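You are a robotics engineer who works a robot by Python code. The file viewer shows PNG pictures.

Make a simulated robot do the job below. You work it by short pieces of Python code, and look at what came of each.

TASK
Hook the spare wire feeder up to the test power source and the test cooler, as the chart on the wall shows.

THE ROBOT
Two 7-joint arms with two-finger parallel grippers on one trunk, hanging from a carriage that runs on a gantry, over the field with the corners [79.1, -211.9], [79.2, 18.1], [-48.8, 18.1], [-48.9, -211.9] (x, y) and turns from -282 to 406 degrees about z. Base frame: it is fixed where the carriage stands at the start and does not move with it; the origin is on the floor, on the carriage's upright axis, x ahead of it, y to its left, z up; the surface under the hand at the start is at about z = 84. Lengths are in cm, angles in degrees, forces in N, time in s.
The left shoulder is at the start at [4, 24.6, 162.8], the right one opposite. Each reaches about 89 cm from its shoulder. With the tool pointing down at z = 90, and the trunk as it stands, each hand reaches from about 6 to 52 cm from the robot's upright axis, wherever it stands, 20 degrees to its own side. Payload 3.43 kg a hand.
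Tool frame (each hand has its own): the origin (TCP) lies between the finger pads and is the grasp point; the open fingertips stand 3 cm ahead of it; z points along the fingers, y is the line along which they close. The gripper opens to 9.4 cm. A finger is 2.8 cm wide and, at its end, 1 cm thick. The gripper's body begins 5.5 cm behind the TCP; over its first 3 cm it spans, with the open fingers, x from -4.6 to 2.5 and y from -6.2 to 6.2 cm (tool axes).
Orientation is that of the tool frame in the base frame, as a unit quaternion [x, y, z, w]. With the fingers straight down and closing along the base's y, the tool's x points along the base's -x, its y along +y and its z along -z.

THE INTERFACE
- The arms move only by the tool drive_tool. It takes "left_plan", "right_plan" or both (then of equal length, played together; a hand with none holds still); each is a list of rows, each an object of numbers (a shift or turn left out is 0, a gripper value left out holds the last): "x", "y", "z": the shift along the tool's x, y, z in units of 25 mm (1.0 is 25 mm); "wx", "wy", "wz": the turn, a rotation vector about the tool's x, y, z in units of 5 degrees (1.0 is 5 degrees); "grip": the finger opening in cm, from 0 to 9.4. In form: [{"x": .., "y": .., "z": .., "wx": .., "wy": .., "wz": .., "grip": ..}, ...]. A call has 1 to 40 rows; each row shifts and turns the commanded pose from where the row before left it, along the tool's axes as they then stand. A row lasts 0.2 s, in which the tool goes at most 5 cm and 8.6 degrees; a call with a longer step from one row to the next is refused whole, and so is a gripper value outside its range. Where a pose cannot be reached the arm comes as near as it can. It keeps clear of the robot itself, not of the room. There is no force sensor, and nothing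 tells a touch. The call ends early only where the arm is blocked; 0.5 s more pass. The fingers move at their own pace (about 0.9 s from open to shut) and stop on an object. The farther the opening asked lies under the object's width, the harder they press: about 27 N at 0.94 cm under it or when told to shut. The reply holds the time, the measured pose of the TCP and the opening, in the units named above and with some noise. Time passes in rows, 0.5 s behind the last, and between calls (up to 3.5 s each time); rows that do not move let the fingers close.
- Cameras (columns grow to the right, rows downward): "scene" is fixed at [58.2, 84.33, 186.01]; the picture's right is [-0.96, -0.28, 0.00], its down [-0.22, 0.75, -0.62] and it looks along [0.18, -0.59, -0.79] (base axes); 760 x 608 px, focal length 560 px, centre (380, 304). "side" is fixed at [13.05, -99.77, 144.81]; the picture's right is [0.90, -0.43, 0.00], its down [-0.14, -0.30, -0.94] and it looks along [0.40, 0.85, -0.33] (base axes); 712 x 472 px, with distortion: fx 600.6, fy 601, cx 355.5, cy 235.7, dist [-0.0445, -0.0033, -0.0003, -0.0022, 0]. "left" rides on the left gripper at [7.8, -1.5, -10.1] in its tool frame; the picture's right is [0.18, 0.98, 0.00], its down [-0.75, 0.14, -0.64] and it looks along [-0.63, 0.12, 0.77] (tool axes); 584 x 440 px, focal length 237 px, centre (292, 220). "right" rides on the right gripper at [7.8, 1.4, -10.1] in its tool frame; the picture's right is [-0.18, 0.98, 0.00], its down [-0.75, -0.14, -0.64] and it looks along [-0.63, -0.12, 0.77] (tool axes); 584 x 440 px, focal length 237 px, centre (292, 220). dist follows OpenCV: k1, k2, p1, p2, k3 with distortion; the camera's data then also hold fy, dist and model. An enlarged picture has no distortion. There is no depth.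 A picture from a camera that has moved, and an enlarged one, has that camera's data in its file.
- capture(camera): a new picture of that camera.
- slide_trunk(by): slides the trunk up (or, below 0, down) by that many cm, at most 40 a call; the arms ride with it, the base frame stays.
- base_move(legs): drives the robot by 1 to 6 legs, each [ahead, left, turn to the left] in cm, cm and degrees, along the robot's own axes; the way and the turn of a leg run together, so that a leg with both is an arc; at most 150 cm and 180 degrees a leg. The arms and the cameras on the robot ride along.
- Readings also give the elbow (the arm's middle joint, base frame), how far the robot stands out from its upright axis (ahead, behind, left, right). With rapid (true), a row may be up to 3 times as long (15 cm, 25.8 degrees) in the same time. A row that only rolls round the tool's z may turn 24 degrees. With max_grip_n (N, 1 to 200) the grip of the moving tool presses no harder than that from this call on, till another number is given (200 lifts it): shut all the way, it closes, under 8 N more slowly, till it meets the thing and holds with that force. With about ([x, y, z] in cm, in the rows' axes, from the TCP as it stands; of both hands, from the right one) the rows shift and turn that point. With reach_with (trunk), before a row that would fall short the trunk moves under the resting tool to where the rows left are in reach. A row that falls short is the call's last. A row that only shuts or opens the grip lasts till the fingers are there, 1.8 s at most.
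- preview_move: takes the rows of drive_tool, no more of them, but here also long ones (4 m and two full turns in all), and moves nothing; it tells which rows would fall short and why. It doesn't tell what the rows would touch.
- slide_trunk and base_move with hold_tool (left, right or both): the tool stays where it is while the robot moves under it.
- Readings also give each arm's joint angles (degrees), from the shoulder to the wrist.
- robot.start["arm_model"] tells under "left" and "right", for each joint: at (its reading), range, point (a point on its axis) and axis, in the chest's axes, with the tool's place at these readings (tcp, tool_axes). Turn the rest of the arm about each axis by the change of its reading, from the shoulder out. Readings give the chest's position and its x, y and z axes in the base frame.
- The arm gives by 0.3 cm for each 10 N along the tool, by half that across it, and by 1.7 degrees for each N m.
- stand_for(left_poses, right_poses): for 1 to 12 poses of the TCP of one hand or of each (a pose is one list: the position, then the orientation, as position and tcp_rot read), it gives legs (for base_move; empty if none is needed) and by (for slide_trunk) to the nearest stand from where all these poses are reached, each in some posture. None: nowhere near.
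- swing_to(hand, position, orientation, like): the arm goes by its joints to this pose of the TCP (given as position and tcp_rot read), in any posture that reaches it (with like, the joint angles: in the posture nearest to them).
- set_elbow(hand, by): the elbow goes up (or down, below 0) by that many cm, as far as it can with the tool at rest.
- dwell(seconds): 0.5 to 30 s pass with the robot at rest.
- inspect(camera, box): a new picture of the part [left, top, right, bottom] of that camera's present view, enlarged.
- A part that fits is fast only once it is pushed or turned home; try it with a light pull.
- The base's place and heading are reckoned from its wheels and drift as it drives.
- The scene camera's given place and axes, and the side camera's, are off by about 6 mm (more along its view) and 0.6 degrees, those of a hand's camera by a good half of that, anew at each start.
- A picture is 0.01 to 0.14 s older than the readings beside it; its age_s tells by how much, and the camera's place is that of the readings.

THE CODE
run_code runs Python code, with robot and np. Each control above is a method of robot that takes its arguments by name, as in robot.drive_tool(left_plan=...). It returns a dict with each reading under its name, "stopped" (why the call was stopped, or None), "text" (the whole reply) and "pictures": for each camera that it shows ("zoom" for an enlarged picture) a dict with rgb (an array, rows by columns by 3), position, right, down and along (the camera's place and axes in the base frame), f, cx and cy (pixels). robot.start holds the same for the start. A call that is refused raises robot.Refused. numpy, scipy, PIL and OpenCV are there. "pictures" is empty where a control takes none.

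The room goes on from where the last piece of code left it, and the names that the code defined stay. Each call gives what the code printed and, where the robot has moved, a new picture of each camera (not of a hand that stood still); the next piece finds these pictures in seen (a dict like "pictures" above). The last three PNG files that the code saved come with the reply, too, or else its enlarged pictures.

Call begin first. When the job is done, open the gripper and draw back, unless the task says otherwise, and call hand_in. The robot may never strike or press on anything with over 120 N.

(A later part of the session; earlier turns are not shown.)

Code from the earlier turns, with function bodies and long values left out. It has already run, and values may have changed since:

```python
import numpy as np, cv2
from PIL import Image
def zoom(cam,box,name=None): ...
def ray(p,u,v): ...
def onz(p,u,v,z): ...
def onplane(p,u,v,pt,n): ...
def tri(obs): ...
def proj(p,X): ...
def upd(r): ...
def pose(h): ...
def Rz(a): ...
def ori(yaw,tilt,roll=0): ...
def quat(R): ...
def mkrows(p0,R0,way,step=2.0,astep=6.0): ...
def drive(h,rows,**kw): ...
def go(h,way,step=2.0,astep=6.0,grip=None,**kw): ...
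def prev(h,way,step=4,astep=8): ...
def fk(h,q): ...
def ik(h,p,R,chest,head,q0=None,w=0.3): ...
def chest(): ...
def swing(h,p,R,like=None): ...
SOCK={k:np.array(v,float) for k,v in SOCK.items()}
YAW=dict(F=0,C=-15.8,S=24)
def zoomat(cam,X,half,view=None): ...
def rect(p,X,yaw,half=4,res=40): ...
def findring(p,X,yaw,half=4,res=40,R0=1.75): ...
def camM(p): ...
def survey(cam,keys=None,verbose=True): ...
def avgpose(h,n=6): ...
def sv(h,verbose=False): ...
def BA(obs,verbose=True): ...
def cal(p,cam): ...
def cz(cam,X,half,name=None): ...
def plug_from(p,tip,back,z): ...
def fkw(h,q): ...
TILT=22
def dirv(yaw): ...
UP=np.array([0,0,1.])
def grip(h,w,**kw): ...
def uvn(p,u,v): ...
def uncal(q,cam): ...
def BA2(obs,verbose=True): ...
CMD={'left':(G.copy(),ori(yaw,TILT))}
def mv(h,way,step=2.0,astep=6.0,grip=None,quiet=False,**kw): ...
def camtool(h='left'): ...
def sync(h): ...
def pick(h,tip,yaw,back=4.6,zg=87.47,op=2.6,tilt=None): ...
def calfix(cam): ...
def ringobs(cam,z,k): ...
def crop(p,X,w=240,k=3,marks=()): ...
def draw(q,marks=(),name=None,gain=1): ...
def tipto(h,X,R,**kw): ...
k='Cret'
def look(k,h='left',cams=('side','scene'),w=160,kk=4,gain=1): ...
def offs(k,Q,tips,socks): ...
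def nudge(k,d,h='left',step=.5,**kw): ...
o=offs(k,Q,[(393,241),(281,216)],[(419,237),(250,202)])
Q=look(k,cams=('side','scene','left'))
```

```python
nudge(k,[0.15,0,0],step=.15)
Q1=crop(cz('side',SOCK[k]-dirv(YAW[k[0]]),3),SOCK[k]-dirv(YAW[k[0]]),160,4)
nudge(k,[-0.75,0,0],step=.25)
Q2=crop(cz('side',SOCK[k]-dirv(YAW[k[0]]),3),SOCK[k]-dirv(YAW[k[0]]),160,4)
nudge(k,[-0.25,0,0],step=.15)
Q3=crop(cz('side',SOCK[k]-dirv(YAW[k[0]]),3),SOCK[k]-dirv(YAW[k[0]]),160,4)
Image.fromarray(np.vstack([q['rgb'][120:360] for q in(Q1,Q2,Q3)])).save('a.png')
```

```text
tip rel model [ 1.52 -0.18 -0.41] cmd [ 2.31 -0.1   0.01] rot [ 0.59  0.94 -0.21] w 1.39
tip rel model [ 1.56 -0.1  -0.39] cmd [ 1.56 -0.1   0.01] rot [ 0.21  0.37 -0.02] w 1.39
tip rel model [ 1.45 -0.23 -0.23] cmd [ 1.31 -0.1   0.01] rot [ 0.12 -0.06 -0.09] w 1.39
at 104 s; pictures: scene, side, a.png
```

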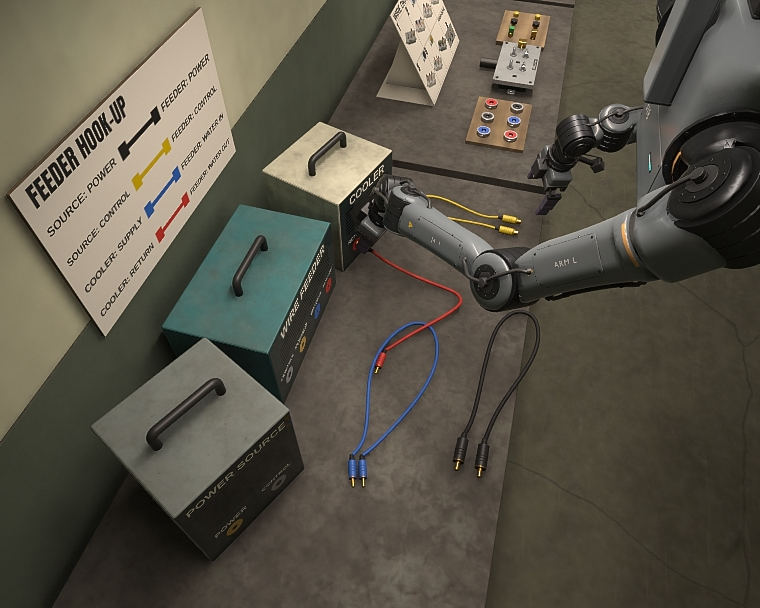

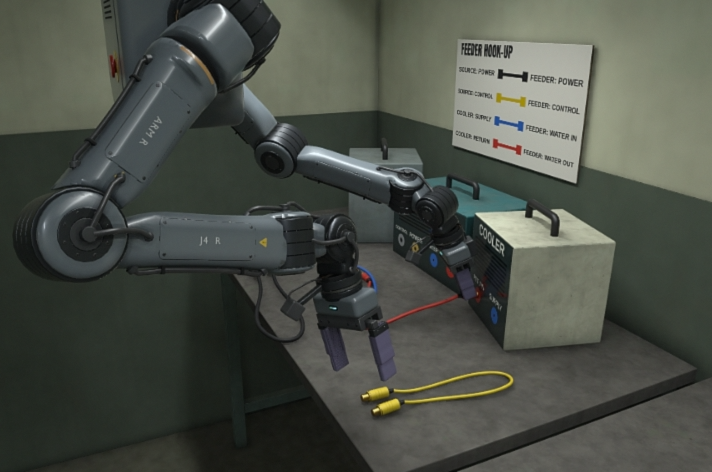

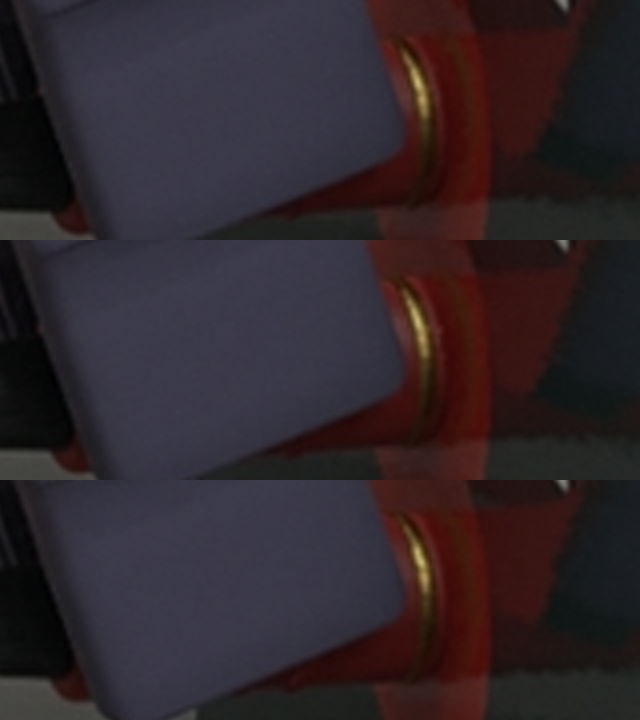

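```python
def release(k,h='left',op=3.2):
    grip(h,op);p,R=CMD[h];n=dirv(YAW[k[0]])
    mv(h,[(p-1.0*n+2.5*UP,R),(p-5*n+7*UP,R)],step=1.5);sync(h)
nudge(k,[0.3,0,0],step=.15)
release(k)
Q1=crop(cz('side',SOCK[k]-dirv(YAW[k[0]]),3),SOCK[k]-2*dirv(YAW[k[0]]),240,3);draw(Q1,[],'b.png')
v=cal(robot.capture(camera='scene')['pictures']['scene'],'scene')
a,b,d=plug_from(v,(377,372),(383,352),84.8)
yaw=np.degrees(np.arctan2(d[1],d[0]))
G=a-4.6*dirv(yaw);G[2]=92
mv('left',[([76,10,99],ori(30,TILT)),(G,ori(yaw,TILT))])
Za=cz('left',a-2*dirv(yaw),5,'a.png')
```

```text
tip rel model [ 1.44 -0.22 -0.23] cmd [ 1.61 -0.1   0.01] rot [ 0.19 -0.   -0.07] w 1.39
width 3.17
left at [80.25 -1.37 98.92] err [ 0.07 -0.26 -0.19] rot err [-0.47  0.04 -0.05] w 3.17 j [25.2, -2.8, -43.6, 78.3, -26.2, -77.2, 53.7]
tip [74.12 26.85 84.8 ] back [74.25 21.72 84.8 ] len 5.135967267939335 yaw 91.39978552725023
left at [74.25 22.4  92.07] err [0.02 0.15 0.07] rot err [ 0.34 -0.3   0.19] w 3.17 j [18.0, 12.2, -46.0, 82.4, 21.4, -102.8, 110.2]
at 112 s; pictures: scene, left, side, b.png, a.png
```

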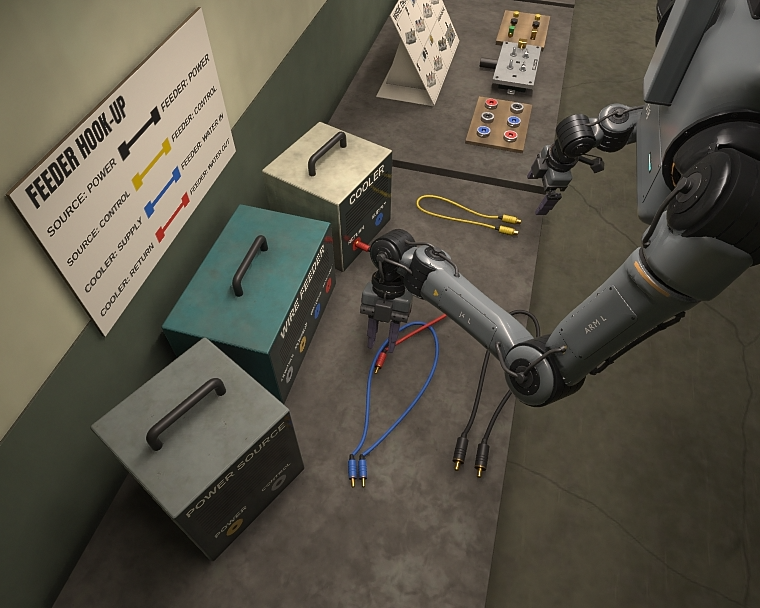

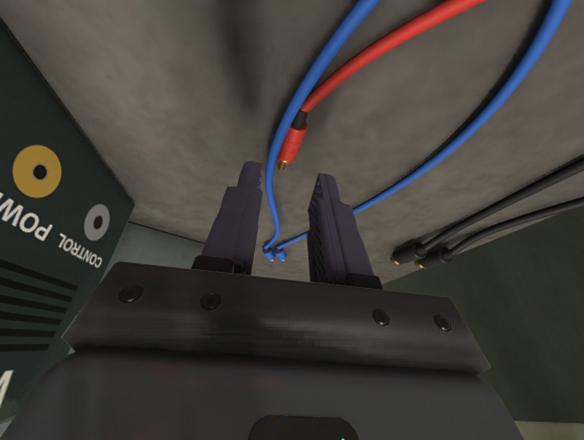

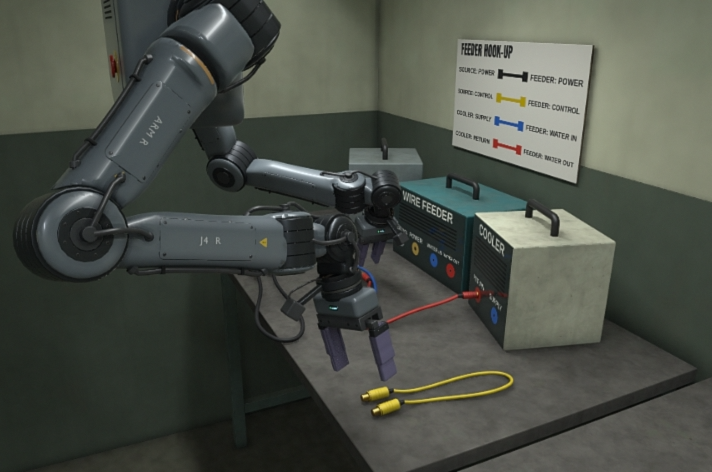

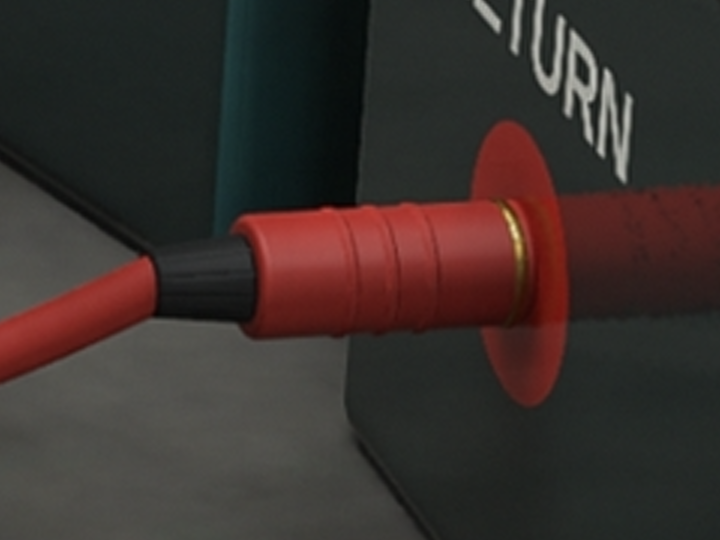

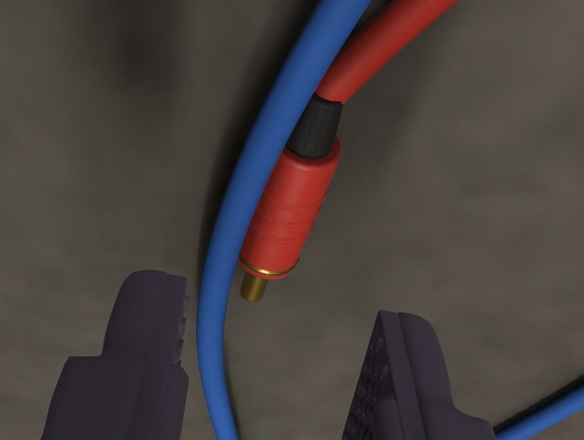

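```python
Zb=cz('scene',[72,22,85],10,'b.png')
Zc=cz('scene',[72,48,85],5,'c.png')
```

```text
at 112 s; pictures: b.png, c.png
```

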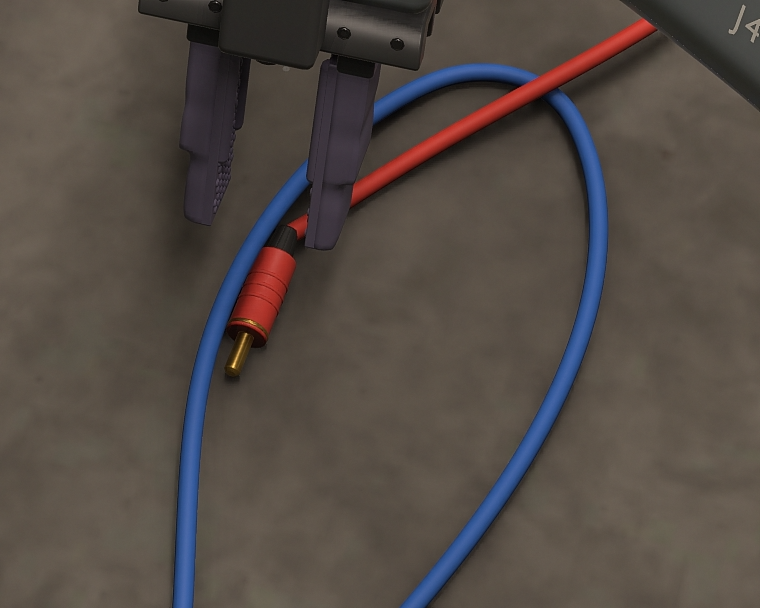

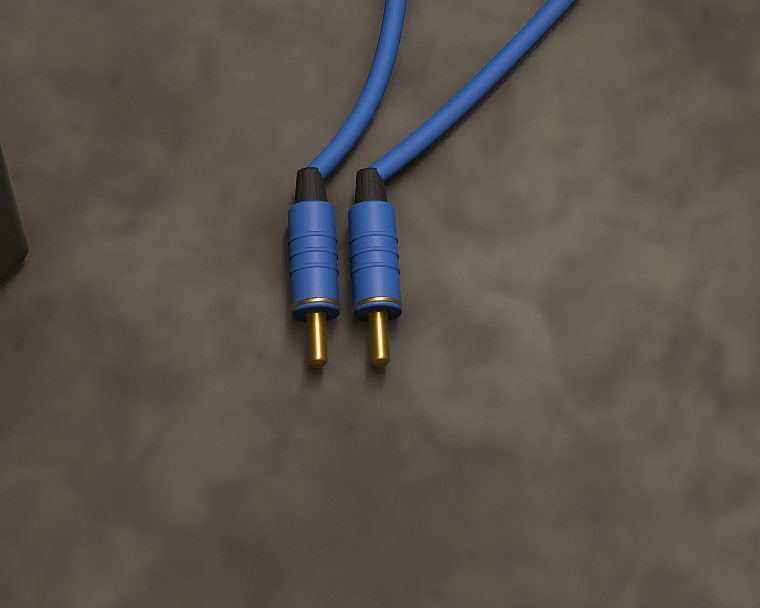

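```python
for a_,b_ in [((210,335),(193,420))]: pass
h1=onz(Zb,194,410,84.6);h2=onz(Zb,186,500,84.6);print(h1,h2)
print(onz(Za,209,330,84.6),onz(Za,217,400,84.6),onz(Za,209,330,85.6),onz(Za,217,400,85.6),onz(Zb,194,410,85.6),onz(Zb,186,500,85.6))
def shift_hose(h1,h2,dv,dyaw=0,h='left',op=2.4):
    d=h2-h1;yb=np.degrees(np.arctan2(d[1],d[0]));Rb=ori(yb,15);G=(h1+h2)/2-0.5*dirv(yb);G[2]=87.42;dv=np.array(dv,float)
    mv(h,[(G+3*UP,Rb)],step=1.5,grip=op,quiet=True);sync(h);mv(h,[(G,Rb)],step=1)
    grip(h,0,max_grip_n=12);R2=ori(yb+dyaw,15)
    mv(h,[(G+[0,0,0.5],Rb),(G+dv+[0,0,0.5],R2),(G+dv+[0,0,0.05],R2)],step=1)
    grip(h,2.0,max_grip_n=200);mv(h,[(G+dv+[0,0,4.5],R2)])
shift_hose(h1,h2,[3,0,0])
mv('left',[([74,21,92],ori(88,TILT))])
Za=cz('left',[74,24,84.8],5,'a.png')
```

```text
[75.18 28.98 84.6 ] [74.45 32.44 84.6 ]
[75.26 29.13 84.6 ] [74.62 32.5  84.6 ] [75.3 27.8 85.6] [74.7  30.92 85.6 ] [75.01 29.52 85.6 ] [74.28 32.95 85.6 ]
left at [74.89 30.24 87.29] err [-0.03  0.02 -0.13] rot err [-0.11 -0.24 -0.34] w 2.34 j [10.9, 9.2, -25.5, 76.9, 23.0, -91.5, 101.3]
width 0.66
left at [77.98 29.97 87.34] err [ 0.06 -0.25 -0.13] rot err [-0.04 -0.15 -0.33] w 0.66 j [15.9, 6.8, -24.2, 69.8, 22.0, -89.7, 100.5]
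width 2.05
left at [77.85 29.93 91.8 ] err [-0.07 -0.29 -0.12] rot err [-0.11 -0.24 -0.34] w 2.05 j [15.5, 9.9, -26.2, 78.8, 23.5, -97.6, 100.3]
left at [73.89 20.89 91.89] err [-0.11 -0.11 -0.11] rot err [ 0.09 -0.28 -0.37] w 2.05 j [18.3, 11.8, -48.6, 82.5, 23.0, -102.0, 107.4]
at 121 s; pictures: scene, left, side, a.png
```

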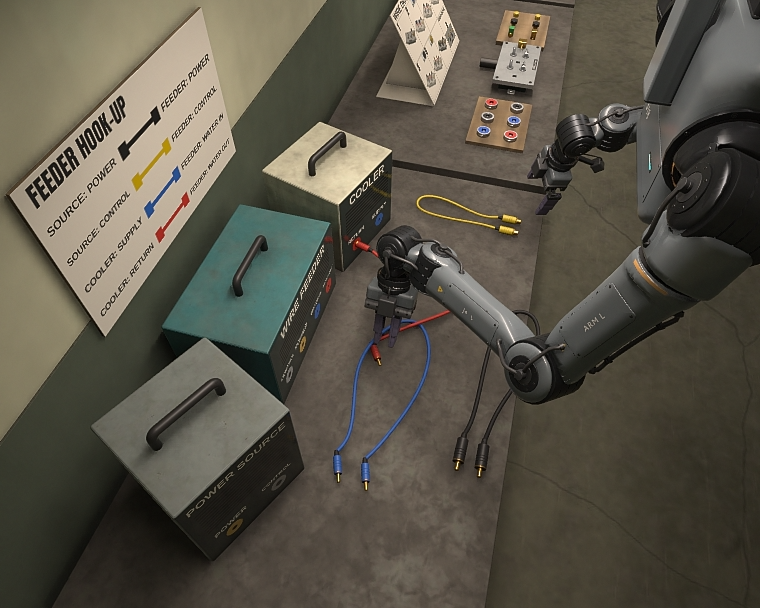

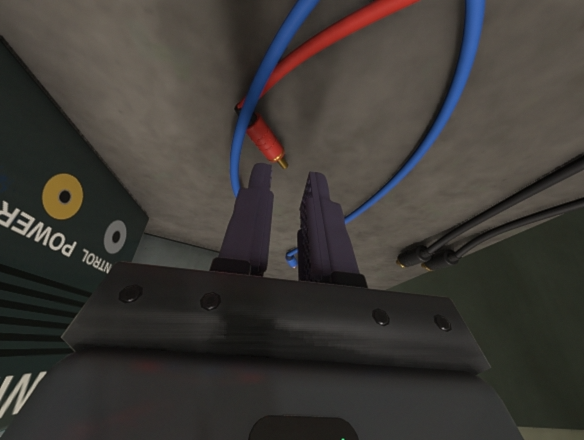

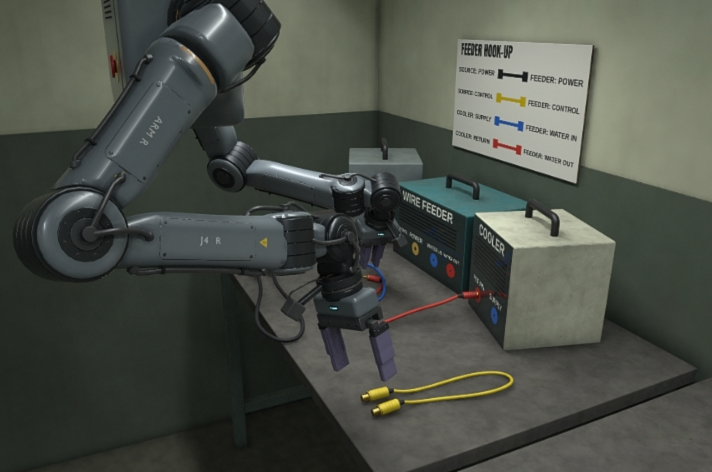

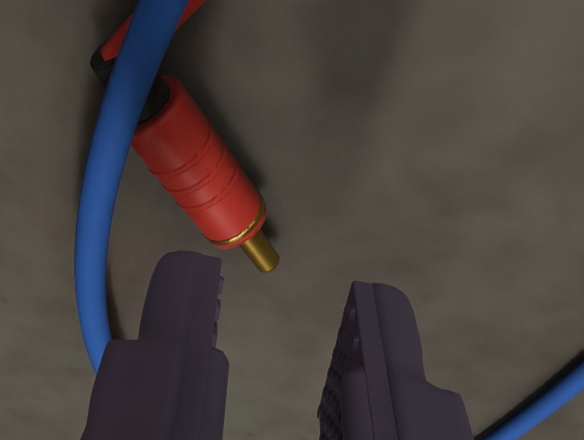

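```python
mv('left',[([72,28,98],ori(60,15))])
Za=cz('left',[74,20,84.8],9,'a.png')
mv('left',[([64,24,100],ori(0,15))])
Zb=cz('scene',[72,20,85],10,'b.png')
Zc=cz('left',[74,20,85],10,'c.png')
```

```text
left at [71.88 27.95 97.83] err [-0.12 -0.05 -0.17] rot err [-0.18  0.04 -0.1 ] w 2.05 j [1.9, 16.3, -24.6, 106.8, 5.5, -100.2, 79.3]
not in view
left at [64.03 23.78 99.99] err [ 0.03 -0.22 -0.01] rot err [-0.21  0.05 -0.14] w 2.05 j [-18.2, 7.5, -12.3, 125.1, -14.9, -91.1, 28.9]
at 124 s; pictures: scene, left, side, b.png, c.png
```

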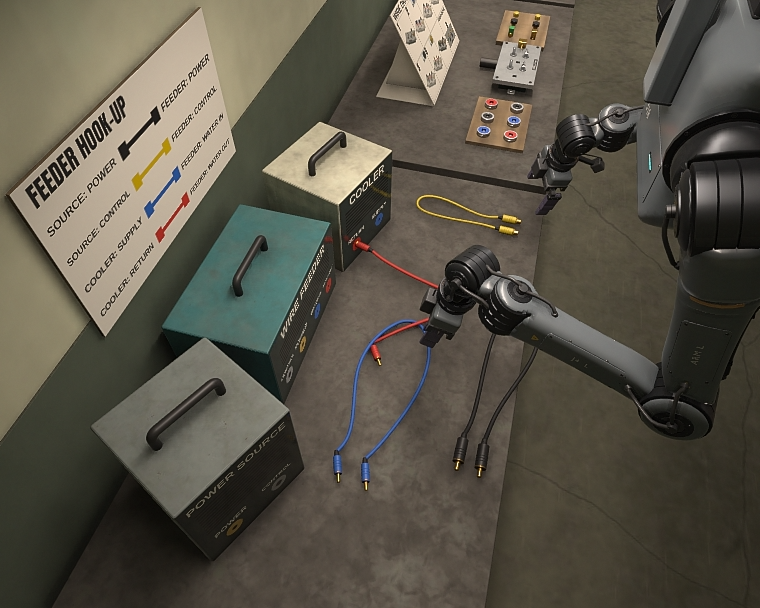

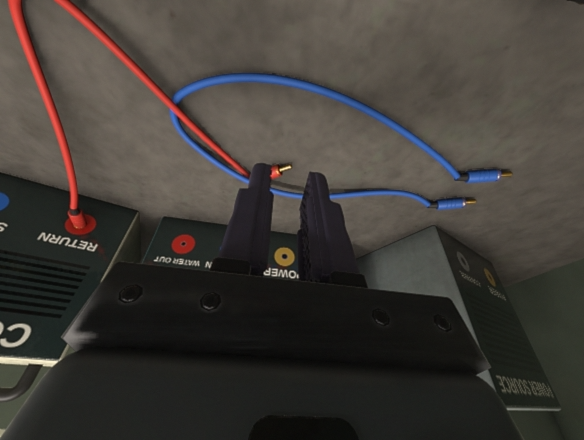

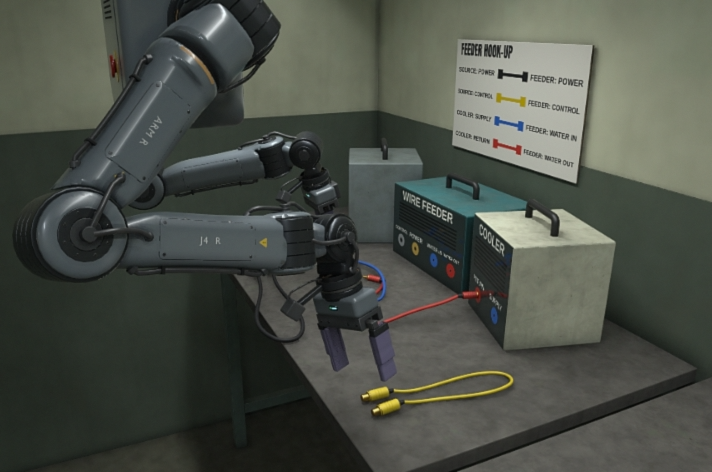

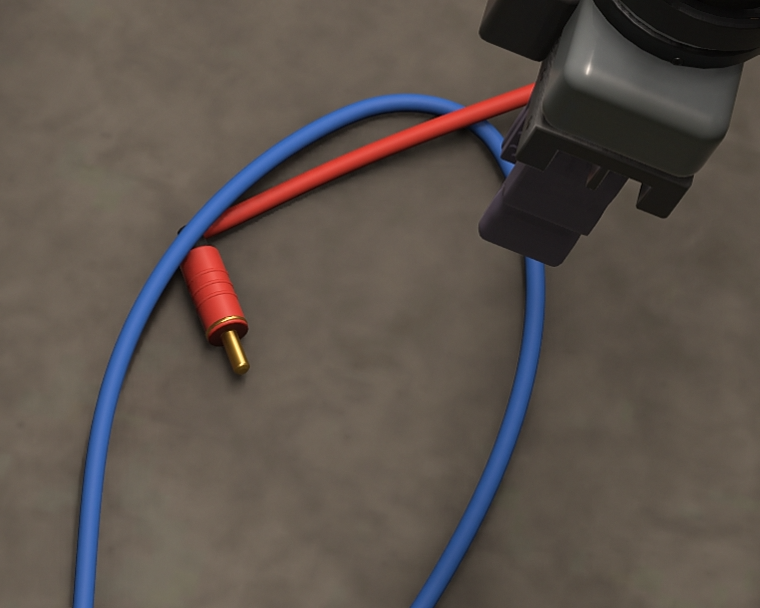

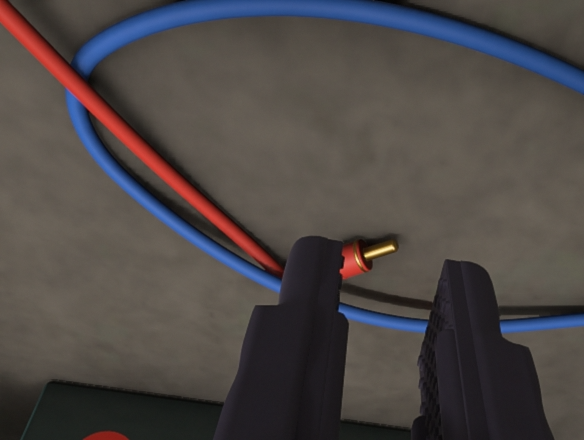

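```python
h2=onz(Zb,300,188,84.7);h1=onz(Zb,350,163,84.8);print(h1,h2,onz(Zb,200,238,84.8),onz(Zb,470,115,85.2),onz(Zb,243,370,84.8))
print(onz(Zc,200,196,84.7),onz(Zc,160,160,84.8))
print('blue',[onz(Zb,*u,85) for u in [(260,168),(300,137),(350,112),(400,102)]])
```

```text
[72.52 15.52 84.8 ] [74.02 17.03 84.7 ] [76.91 20.21 84.8 ] [68.73 12.47 85.2 ] [73.9  25.13 84.8 ]
[73.36 16.37 84.7 ] [71.78 14.89 84.8 ]
blue [array([75.61, 16.78, 85.  ]), array([74.56, 15.04, 85.  ]), array([73.08, 13.43, 85.  ]), array([71.4 , 12.47, 85.  ])]
at 124 s; pictures: none, as the robot has not moved
```

```python
mv('left',[([66,12,95],ori(35,15))],grip=3)
Za=cz('left',[66,10,85],8,'a.png')
Zb=cz('scene',[64,10,85],12,'b.png')
```

```text
left at [66.07 11.9  94.86] err [ 0.07 -0.1  -0.14] rot err [-0.12 -0.09 -0.05] w 2.95 j [7.5, 15.0, -51.5, 104.0, 2.3, -95.8, 83.8]
at 126 s; pictures: scene, left, side, a.png, b.png
```

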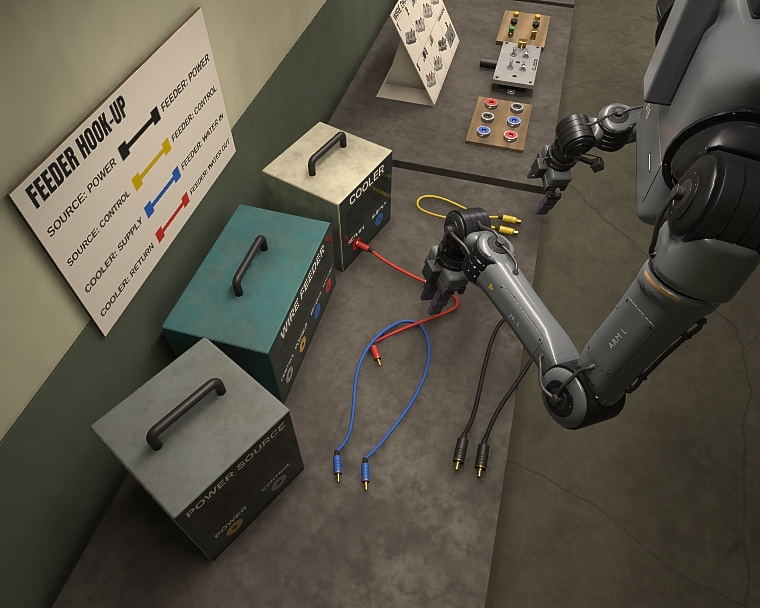

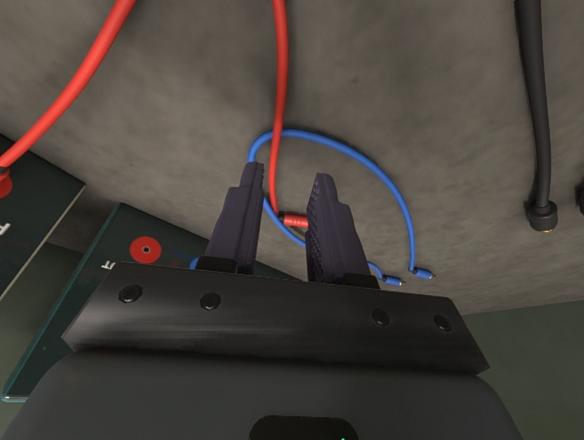

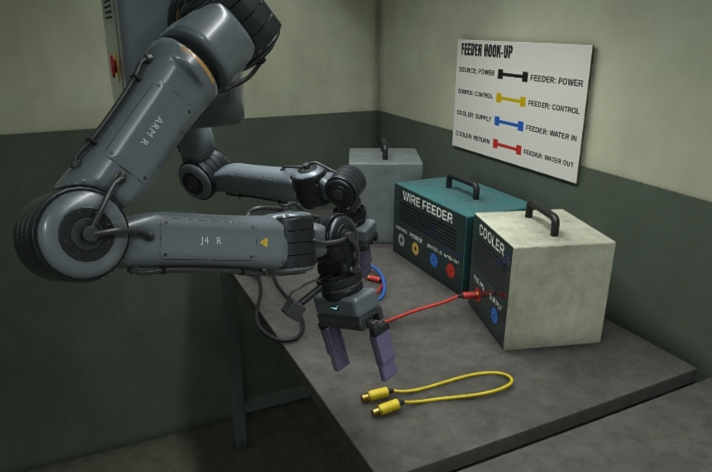

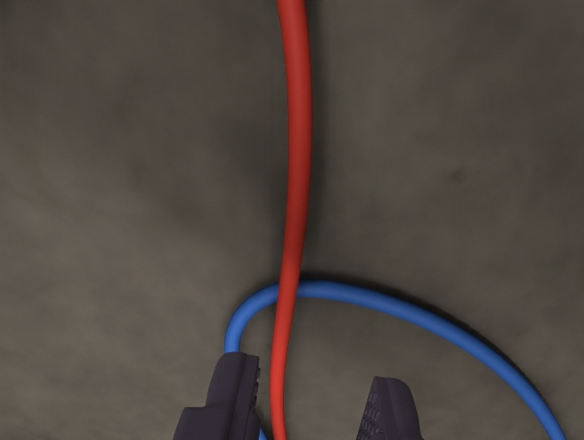

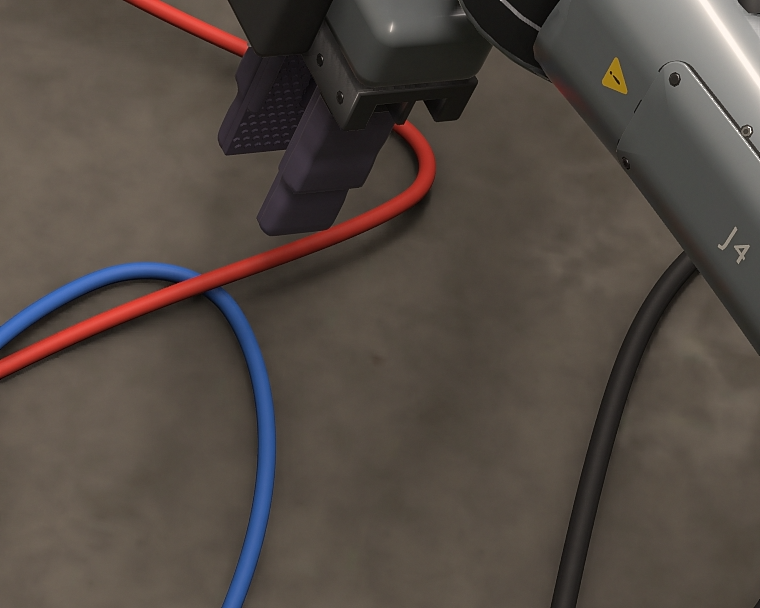

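```python
def onpoly(pa,uv,pb,poly):
    poly=np.array(poly,float);best=None
    for z in np.arange(84,92,.05):
        X=onz(pa,*uv,z);u=proj(pb,X)
        for a,b in zip(poly[:-1],poly[1:]):
            t=np.clip((u-a)@(b-a)/((b-a)@(b-a)),0,1);e=np.linalg.norm(a+t*(b-a)-u)
            if best is None or e<best[0]: best=(e,X)
    return best[1]
poly=[(200,284),(270,259),(330,237),(380,215),(415,196)]
H=[onpoly(Za,uv,Zb,poly) for uv in [(298,80),(299,130),(299,180),(294,240)]];print(np.array(H))
d=H[2]-H[1];yb=np.degrees(np.arctan2(d[1],d[0]));print(yb)
Rb=ori(yb,15);G=(H[1]+H[2])/2-0.5*dirv(yb);G[2]=max(87.45,G[2]+2.0);dv=-3.8*dirv(yb)+[-0.5,0.5,0]
mv('left',[(G+3*UP,Rb),(G,Rb)],step=1.5,grip=3)
grip('left',0,max_grip_n=12)
mv('left',[(G+dv,Rb)],step=.7)
grip('left',3,max_grip_n=200);mv('left',[(G+dv+5*UP,Rb),([68,16,95],ori(50,TILT))])
Za=cz('left',[73,19,85],6,'a.png')
```

```text
[[62.96  7.91 85.7 ]
 [63.76  8.72 85.75]
 [64.73  9.64 85.75]
 [66.25 10.84 85.7 ]]
43.48578318133907
left at [63.87  8.69 87.5 ] err [-0.02 -0.14 -0.25] rot err [ 0.28 -0.1  -0.23] w 2.95 j [10.3, 11.5, -61.3, 90.0, 8.0, -88.6, 95.3]
width 0.63
left at [60.81  6.52 87.77] err [ 0.18 -0.2   0.02] rot err [-0.18 -0.3   0.07] w 0.63 j [10.7, 11.6, -67.5, 91.6, 10.6, -89.9, 99.2]
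width 3.08
left at [67.88 15.82 94.93] err [-0.12 -0.18 -0.07] rot err [-0.09  0.11 -0.26] w 3.04 j [14.5, 20.2, -59.5, 102.3, 11.9, -99.1, 95.2]
at 135 s; pictures: scene, left, side, a.png
```

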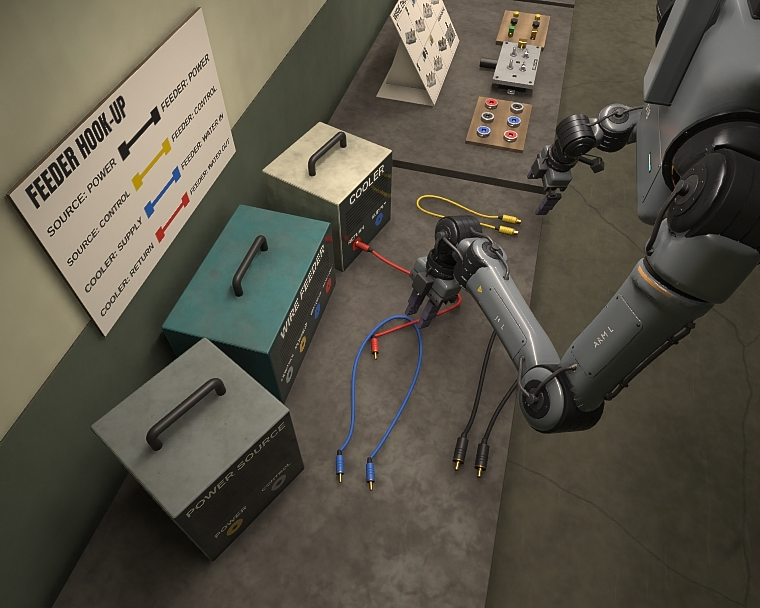

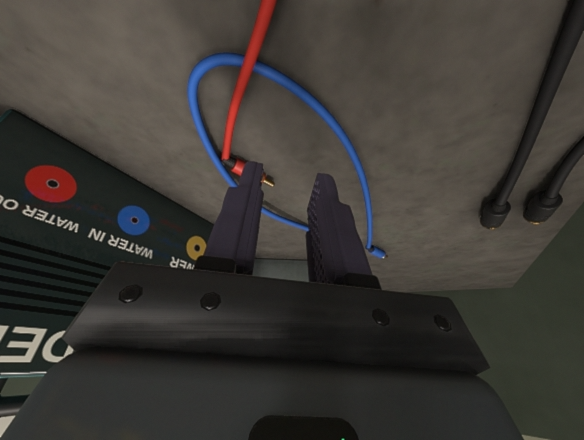

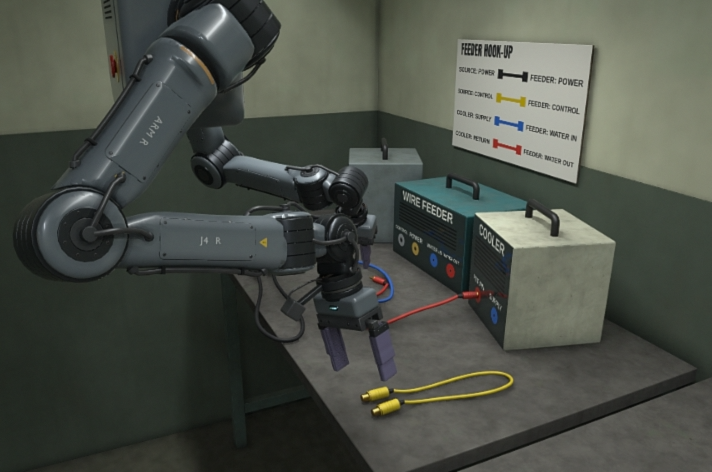

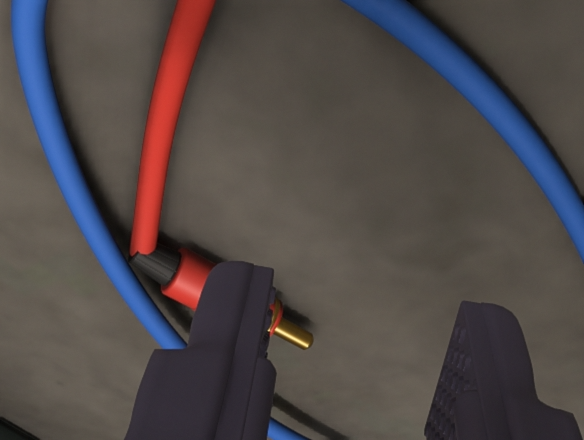

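```python
a,b,d=plug_from(Za,(309,341),(135,262),84.8);yaw=np.degrees(np.arctan2(d[1],d[0]))
G=a-4.6*dirv(yaw);G[2]=92.5
way=[(G+dirv(yaw),ori(yaw,TILT))];print(prev('left',way))
mv('left',way,grip=2.2)
Za=cz('left',a-3*dirv(yaw),5,'a.png')
Zb=cz('scene',a-3*dirv(yaw),5,'b.png')
```

```text
tip [75.15 23.68 84.8 ] back [77.66 18.38 84.8 ] len 5.867892730414056 yaw 115.34498497782053
every row is in reach
left at [76.65 20.36 92.32] err [-0.04 -0.07 -0.18] rot err [-0.03  0.   -0.13] w 2.24 j [24.7, 3.6, -43.1, 68.0, 31.5, -106.8, 119.0]
at 137 s; pictures: scene, left, side, a.png, b.png
```

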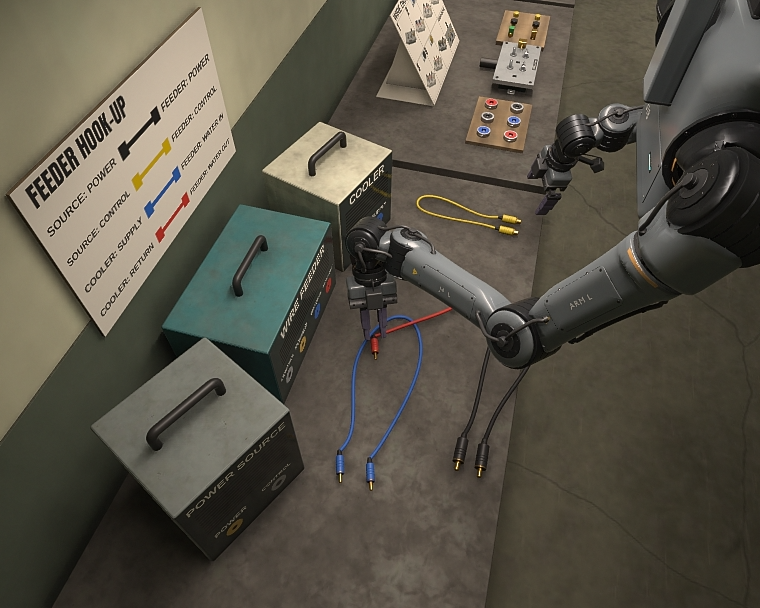

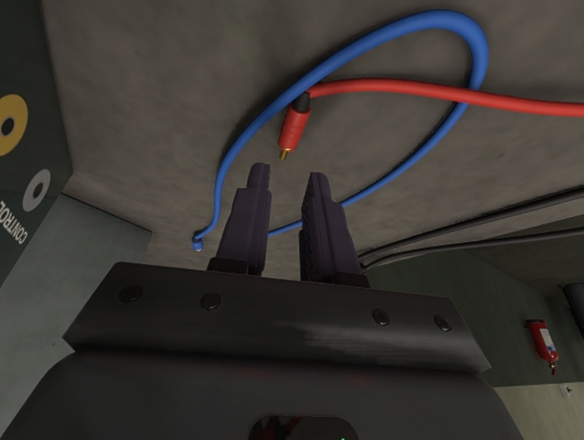

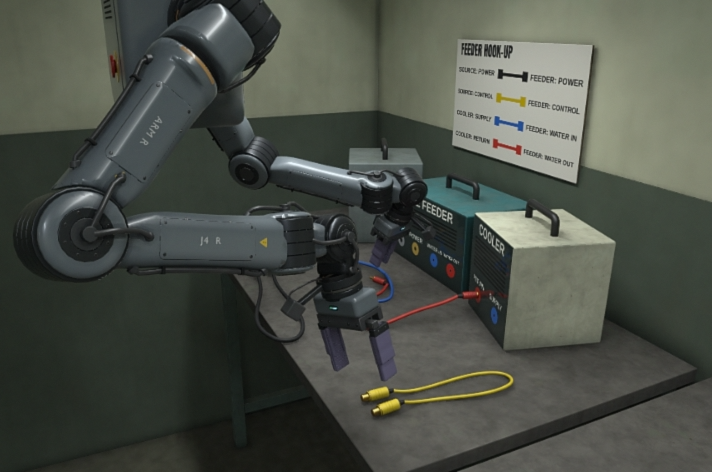

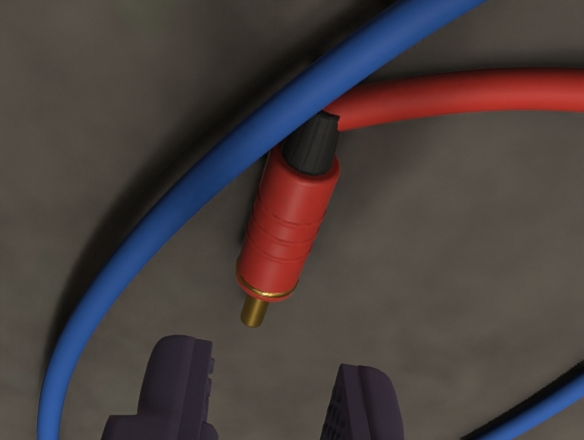

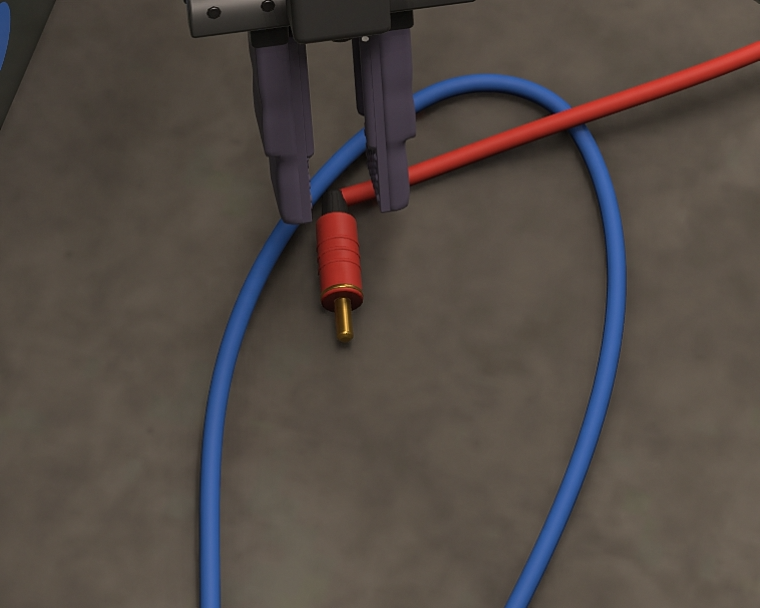

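```python
a,b,d=plug_from(Za,(251,320),(306,163),84.8);yaw=np.degrees(np.arctan2(d[1],d[0]))
print(tri([(Za,251,320),(Zb,345,337)]),tri([(Za,322,112),(Zb,332,193)]))
pb=[(330,175),(290,222),(255,275),(228,350)]
print(np.array([Rz(-yaw)@(onpoly(Za,uv,Zb,pb)-a) for uv in [(290,110),(240,145),(190,190),(130,252)]]))
R0=ori(yaw,TILT);G=a-4.6*dirv(yaw);G[2]=87.5
mv('left',[(G+2.6*dirv(yaw)+2*UP,R0)],step=1.5,grip=2.3);sync('left')
mv('left',[(G+2.6*dirv(yaw)+0.1*UP,R0),(G,R0)],step=.6)
Za=cz('left',a-3*dirv(yaw),4,'a.png')
Zb=cz('scene',a-3*dirv(yaw),5,'b.png')
```

```text
tip [75.34 23.8  84.8 ] back [76.96 19.31 84.8 ] len 4.772670160860633 yaw 109.82778501578046
(array([75.3 , 23.83, 84.76]), array([0.02, 0.02])) (array([77.42, 18.17, 84.97]), array([0.02, 0.02]))
[[-5.95 -0.66  0.3 ]
 [-5.   -1.39  0.35]
 [-3.8  -2.16  0.5 ]
 [-1.89 -3.18  0.65]]
left at [76.14 21.77 89.36] err [ 0.12 -0.15 -0.14] rot err [ 0.06  0.25 -0.12] w 2.24 j [22.2, 4.2, -42.0, 66.4, 29.6, -101.0, 115.3]
left at [77.15 19.33 87.63] err [ 0.25 -0.15  0.13] rot err [-0.12 -0.2  -0.12] w 2.24 j [24.3, -0.9, -41.2, 57.6, 29.1, -96.0, 116.3]
at 141 s; pictures: scene, left, side, a.png, b.png
```

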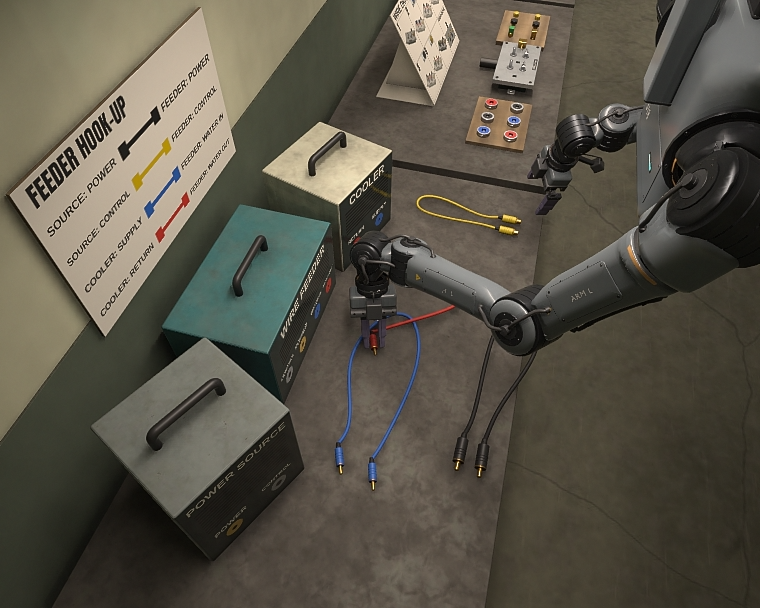

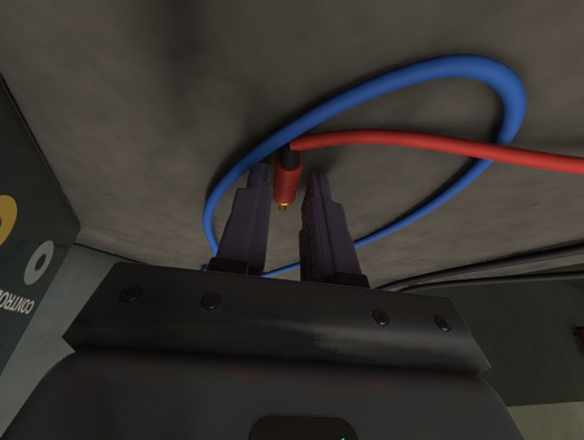

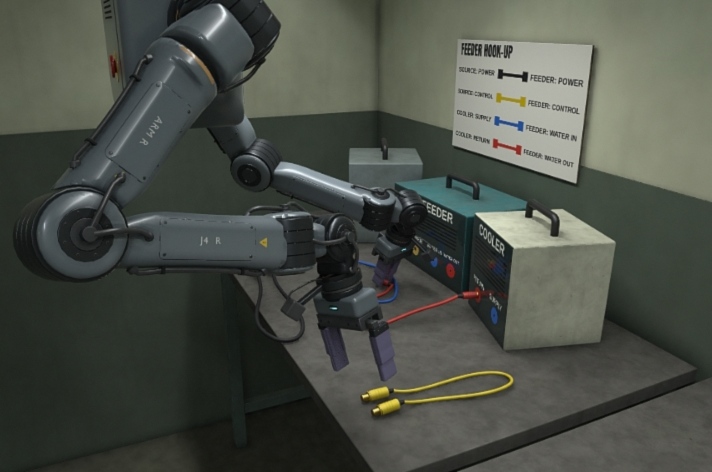

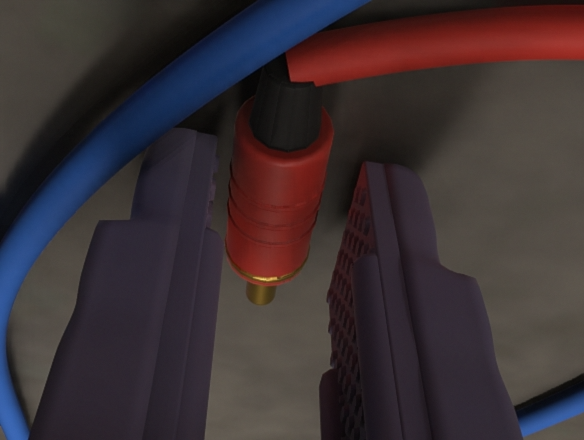

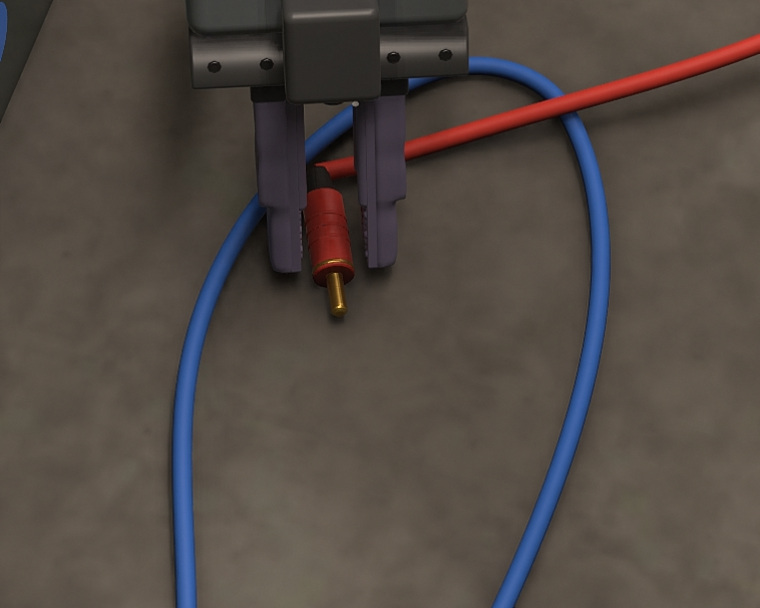

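```python
grip('left',0)
mv('left',[(G+2*dirv(yaw)+[-1,0,0.3],R0),(G+2*dirv(yaw)+[-1,0,5],R0)],step=1)
way=[([76,14,93],ori(50,TILT)),([79,7,92],ori(15,TILT))]
print(prev('left',way));mv('left',way)
Zb=cz('scene',[74,12,85],16,'b.png')
```

```text
width 1.32
left at [75.3  21.32 92.51] err [ 0.08 -0.04  0.01] rot err [-0.27 -0.26  0.04] w 1.32 j [22.1, 7.3, -45.3, 74.4, 32.0, -107.2, 115.6]
every row is in reach
left at [79.11  6.84 92.13] err [ 0.11 -0.16  0.13] rot err [-0.28 -0.36 -0.08] w 1.32 j [23.6, 5.8, -52.9, 77.4, -9.1, -77.9, 75.2]
at 147 s; pictures: scene, left, side, b.png
```

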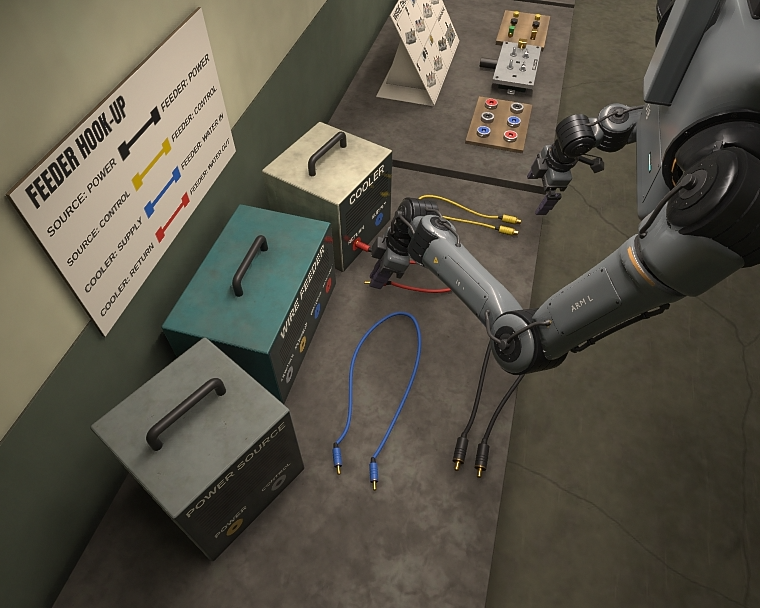

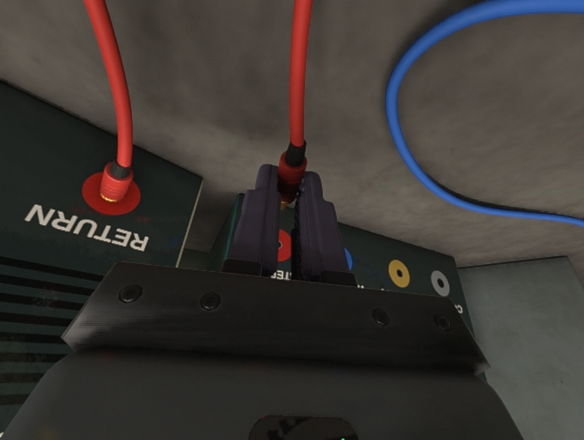

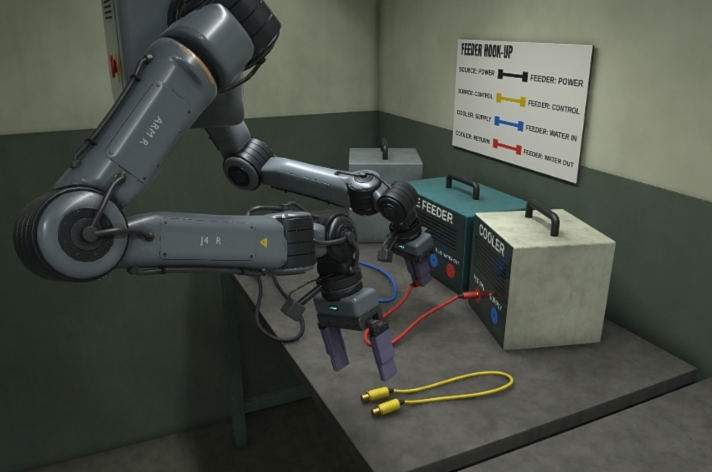

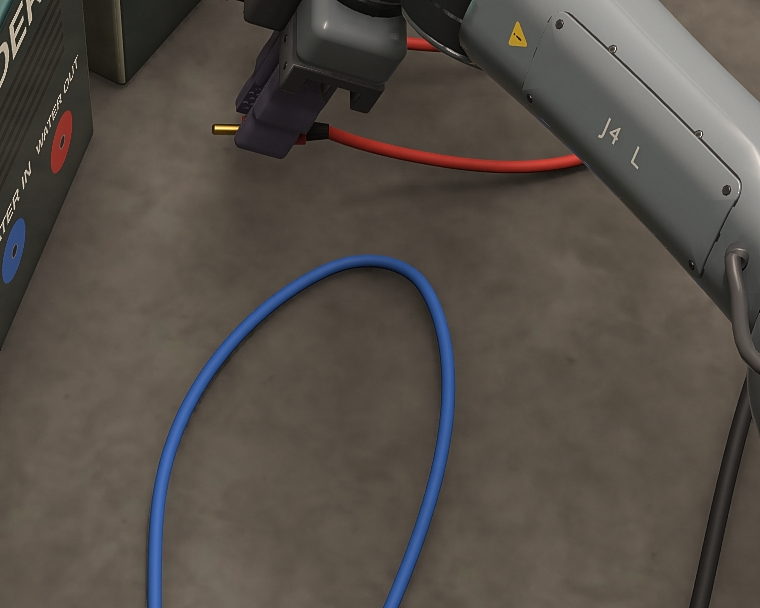

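```python
sync('left');R0=ori(8,TILT)
mv('left',[([80,7,89],R0),([80,7,87.55],R0)],step=1)
grip('left',2.0)
Za=cz('left',[82,7,84.8],3.5,'a.png')
Zb=cz('scene',[81,7,84.8],4,'b.png')
print(camtool()[0])
```

```text
left at [79.88  7.   87.52] err [-0.12  0.   -0.03] rot err [-0.15  0.14 -0.08] w 1.32 j [25.0, 5.1, -54.5, 68.1, -10.5, -67.7, 71.1]
width 2.04
[79.92  6.95 87.5 ]
at 150 s; pictures: scene, left, side, a.png, b.png
```

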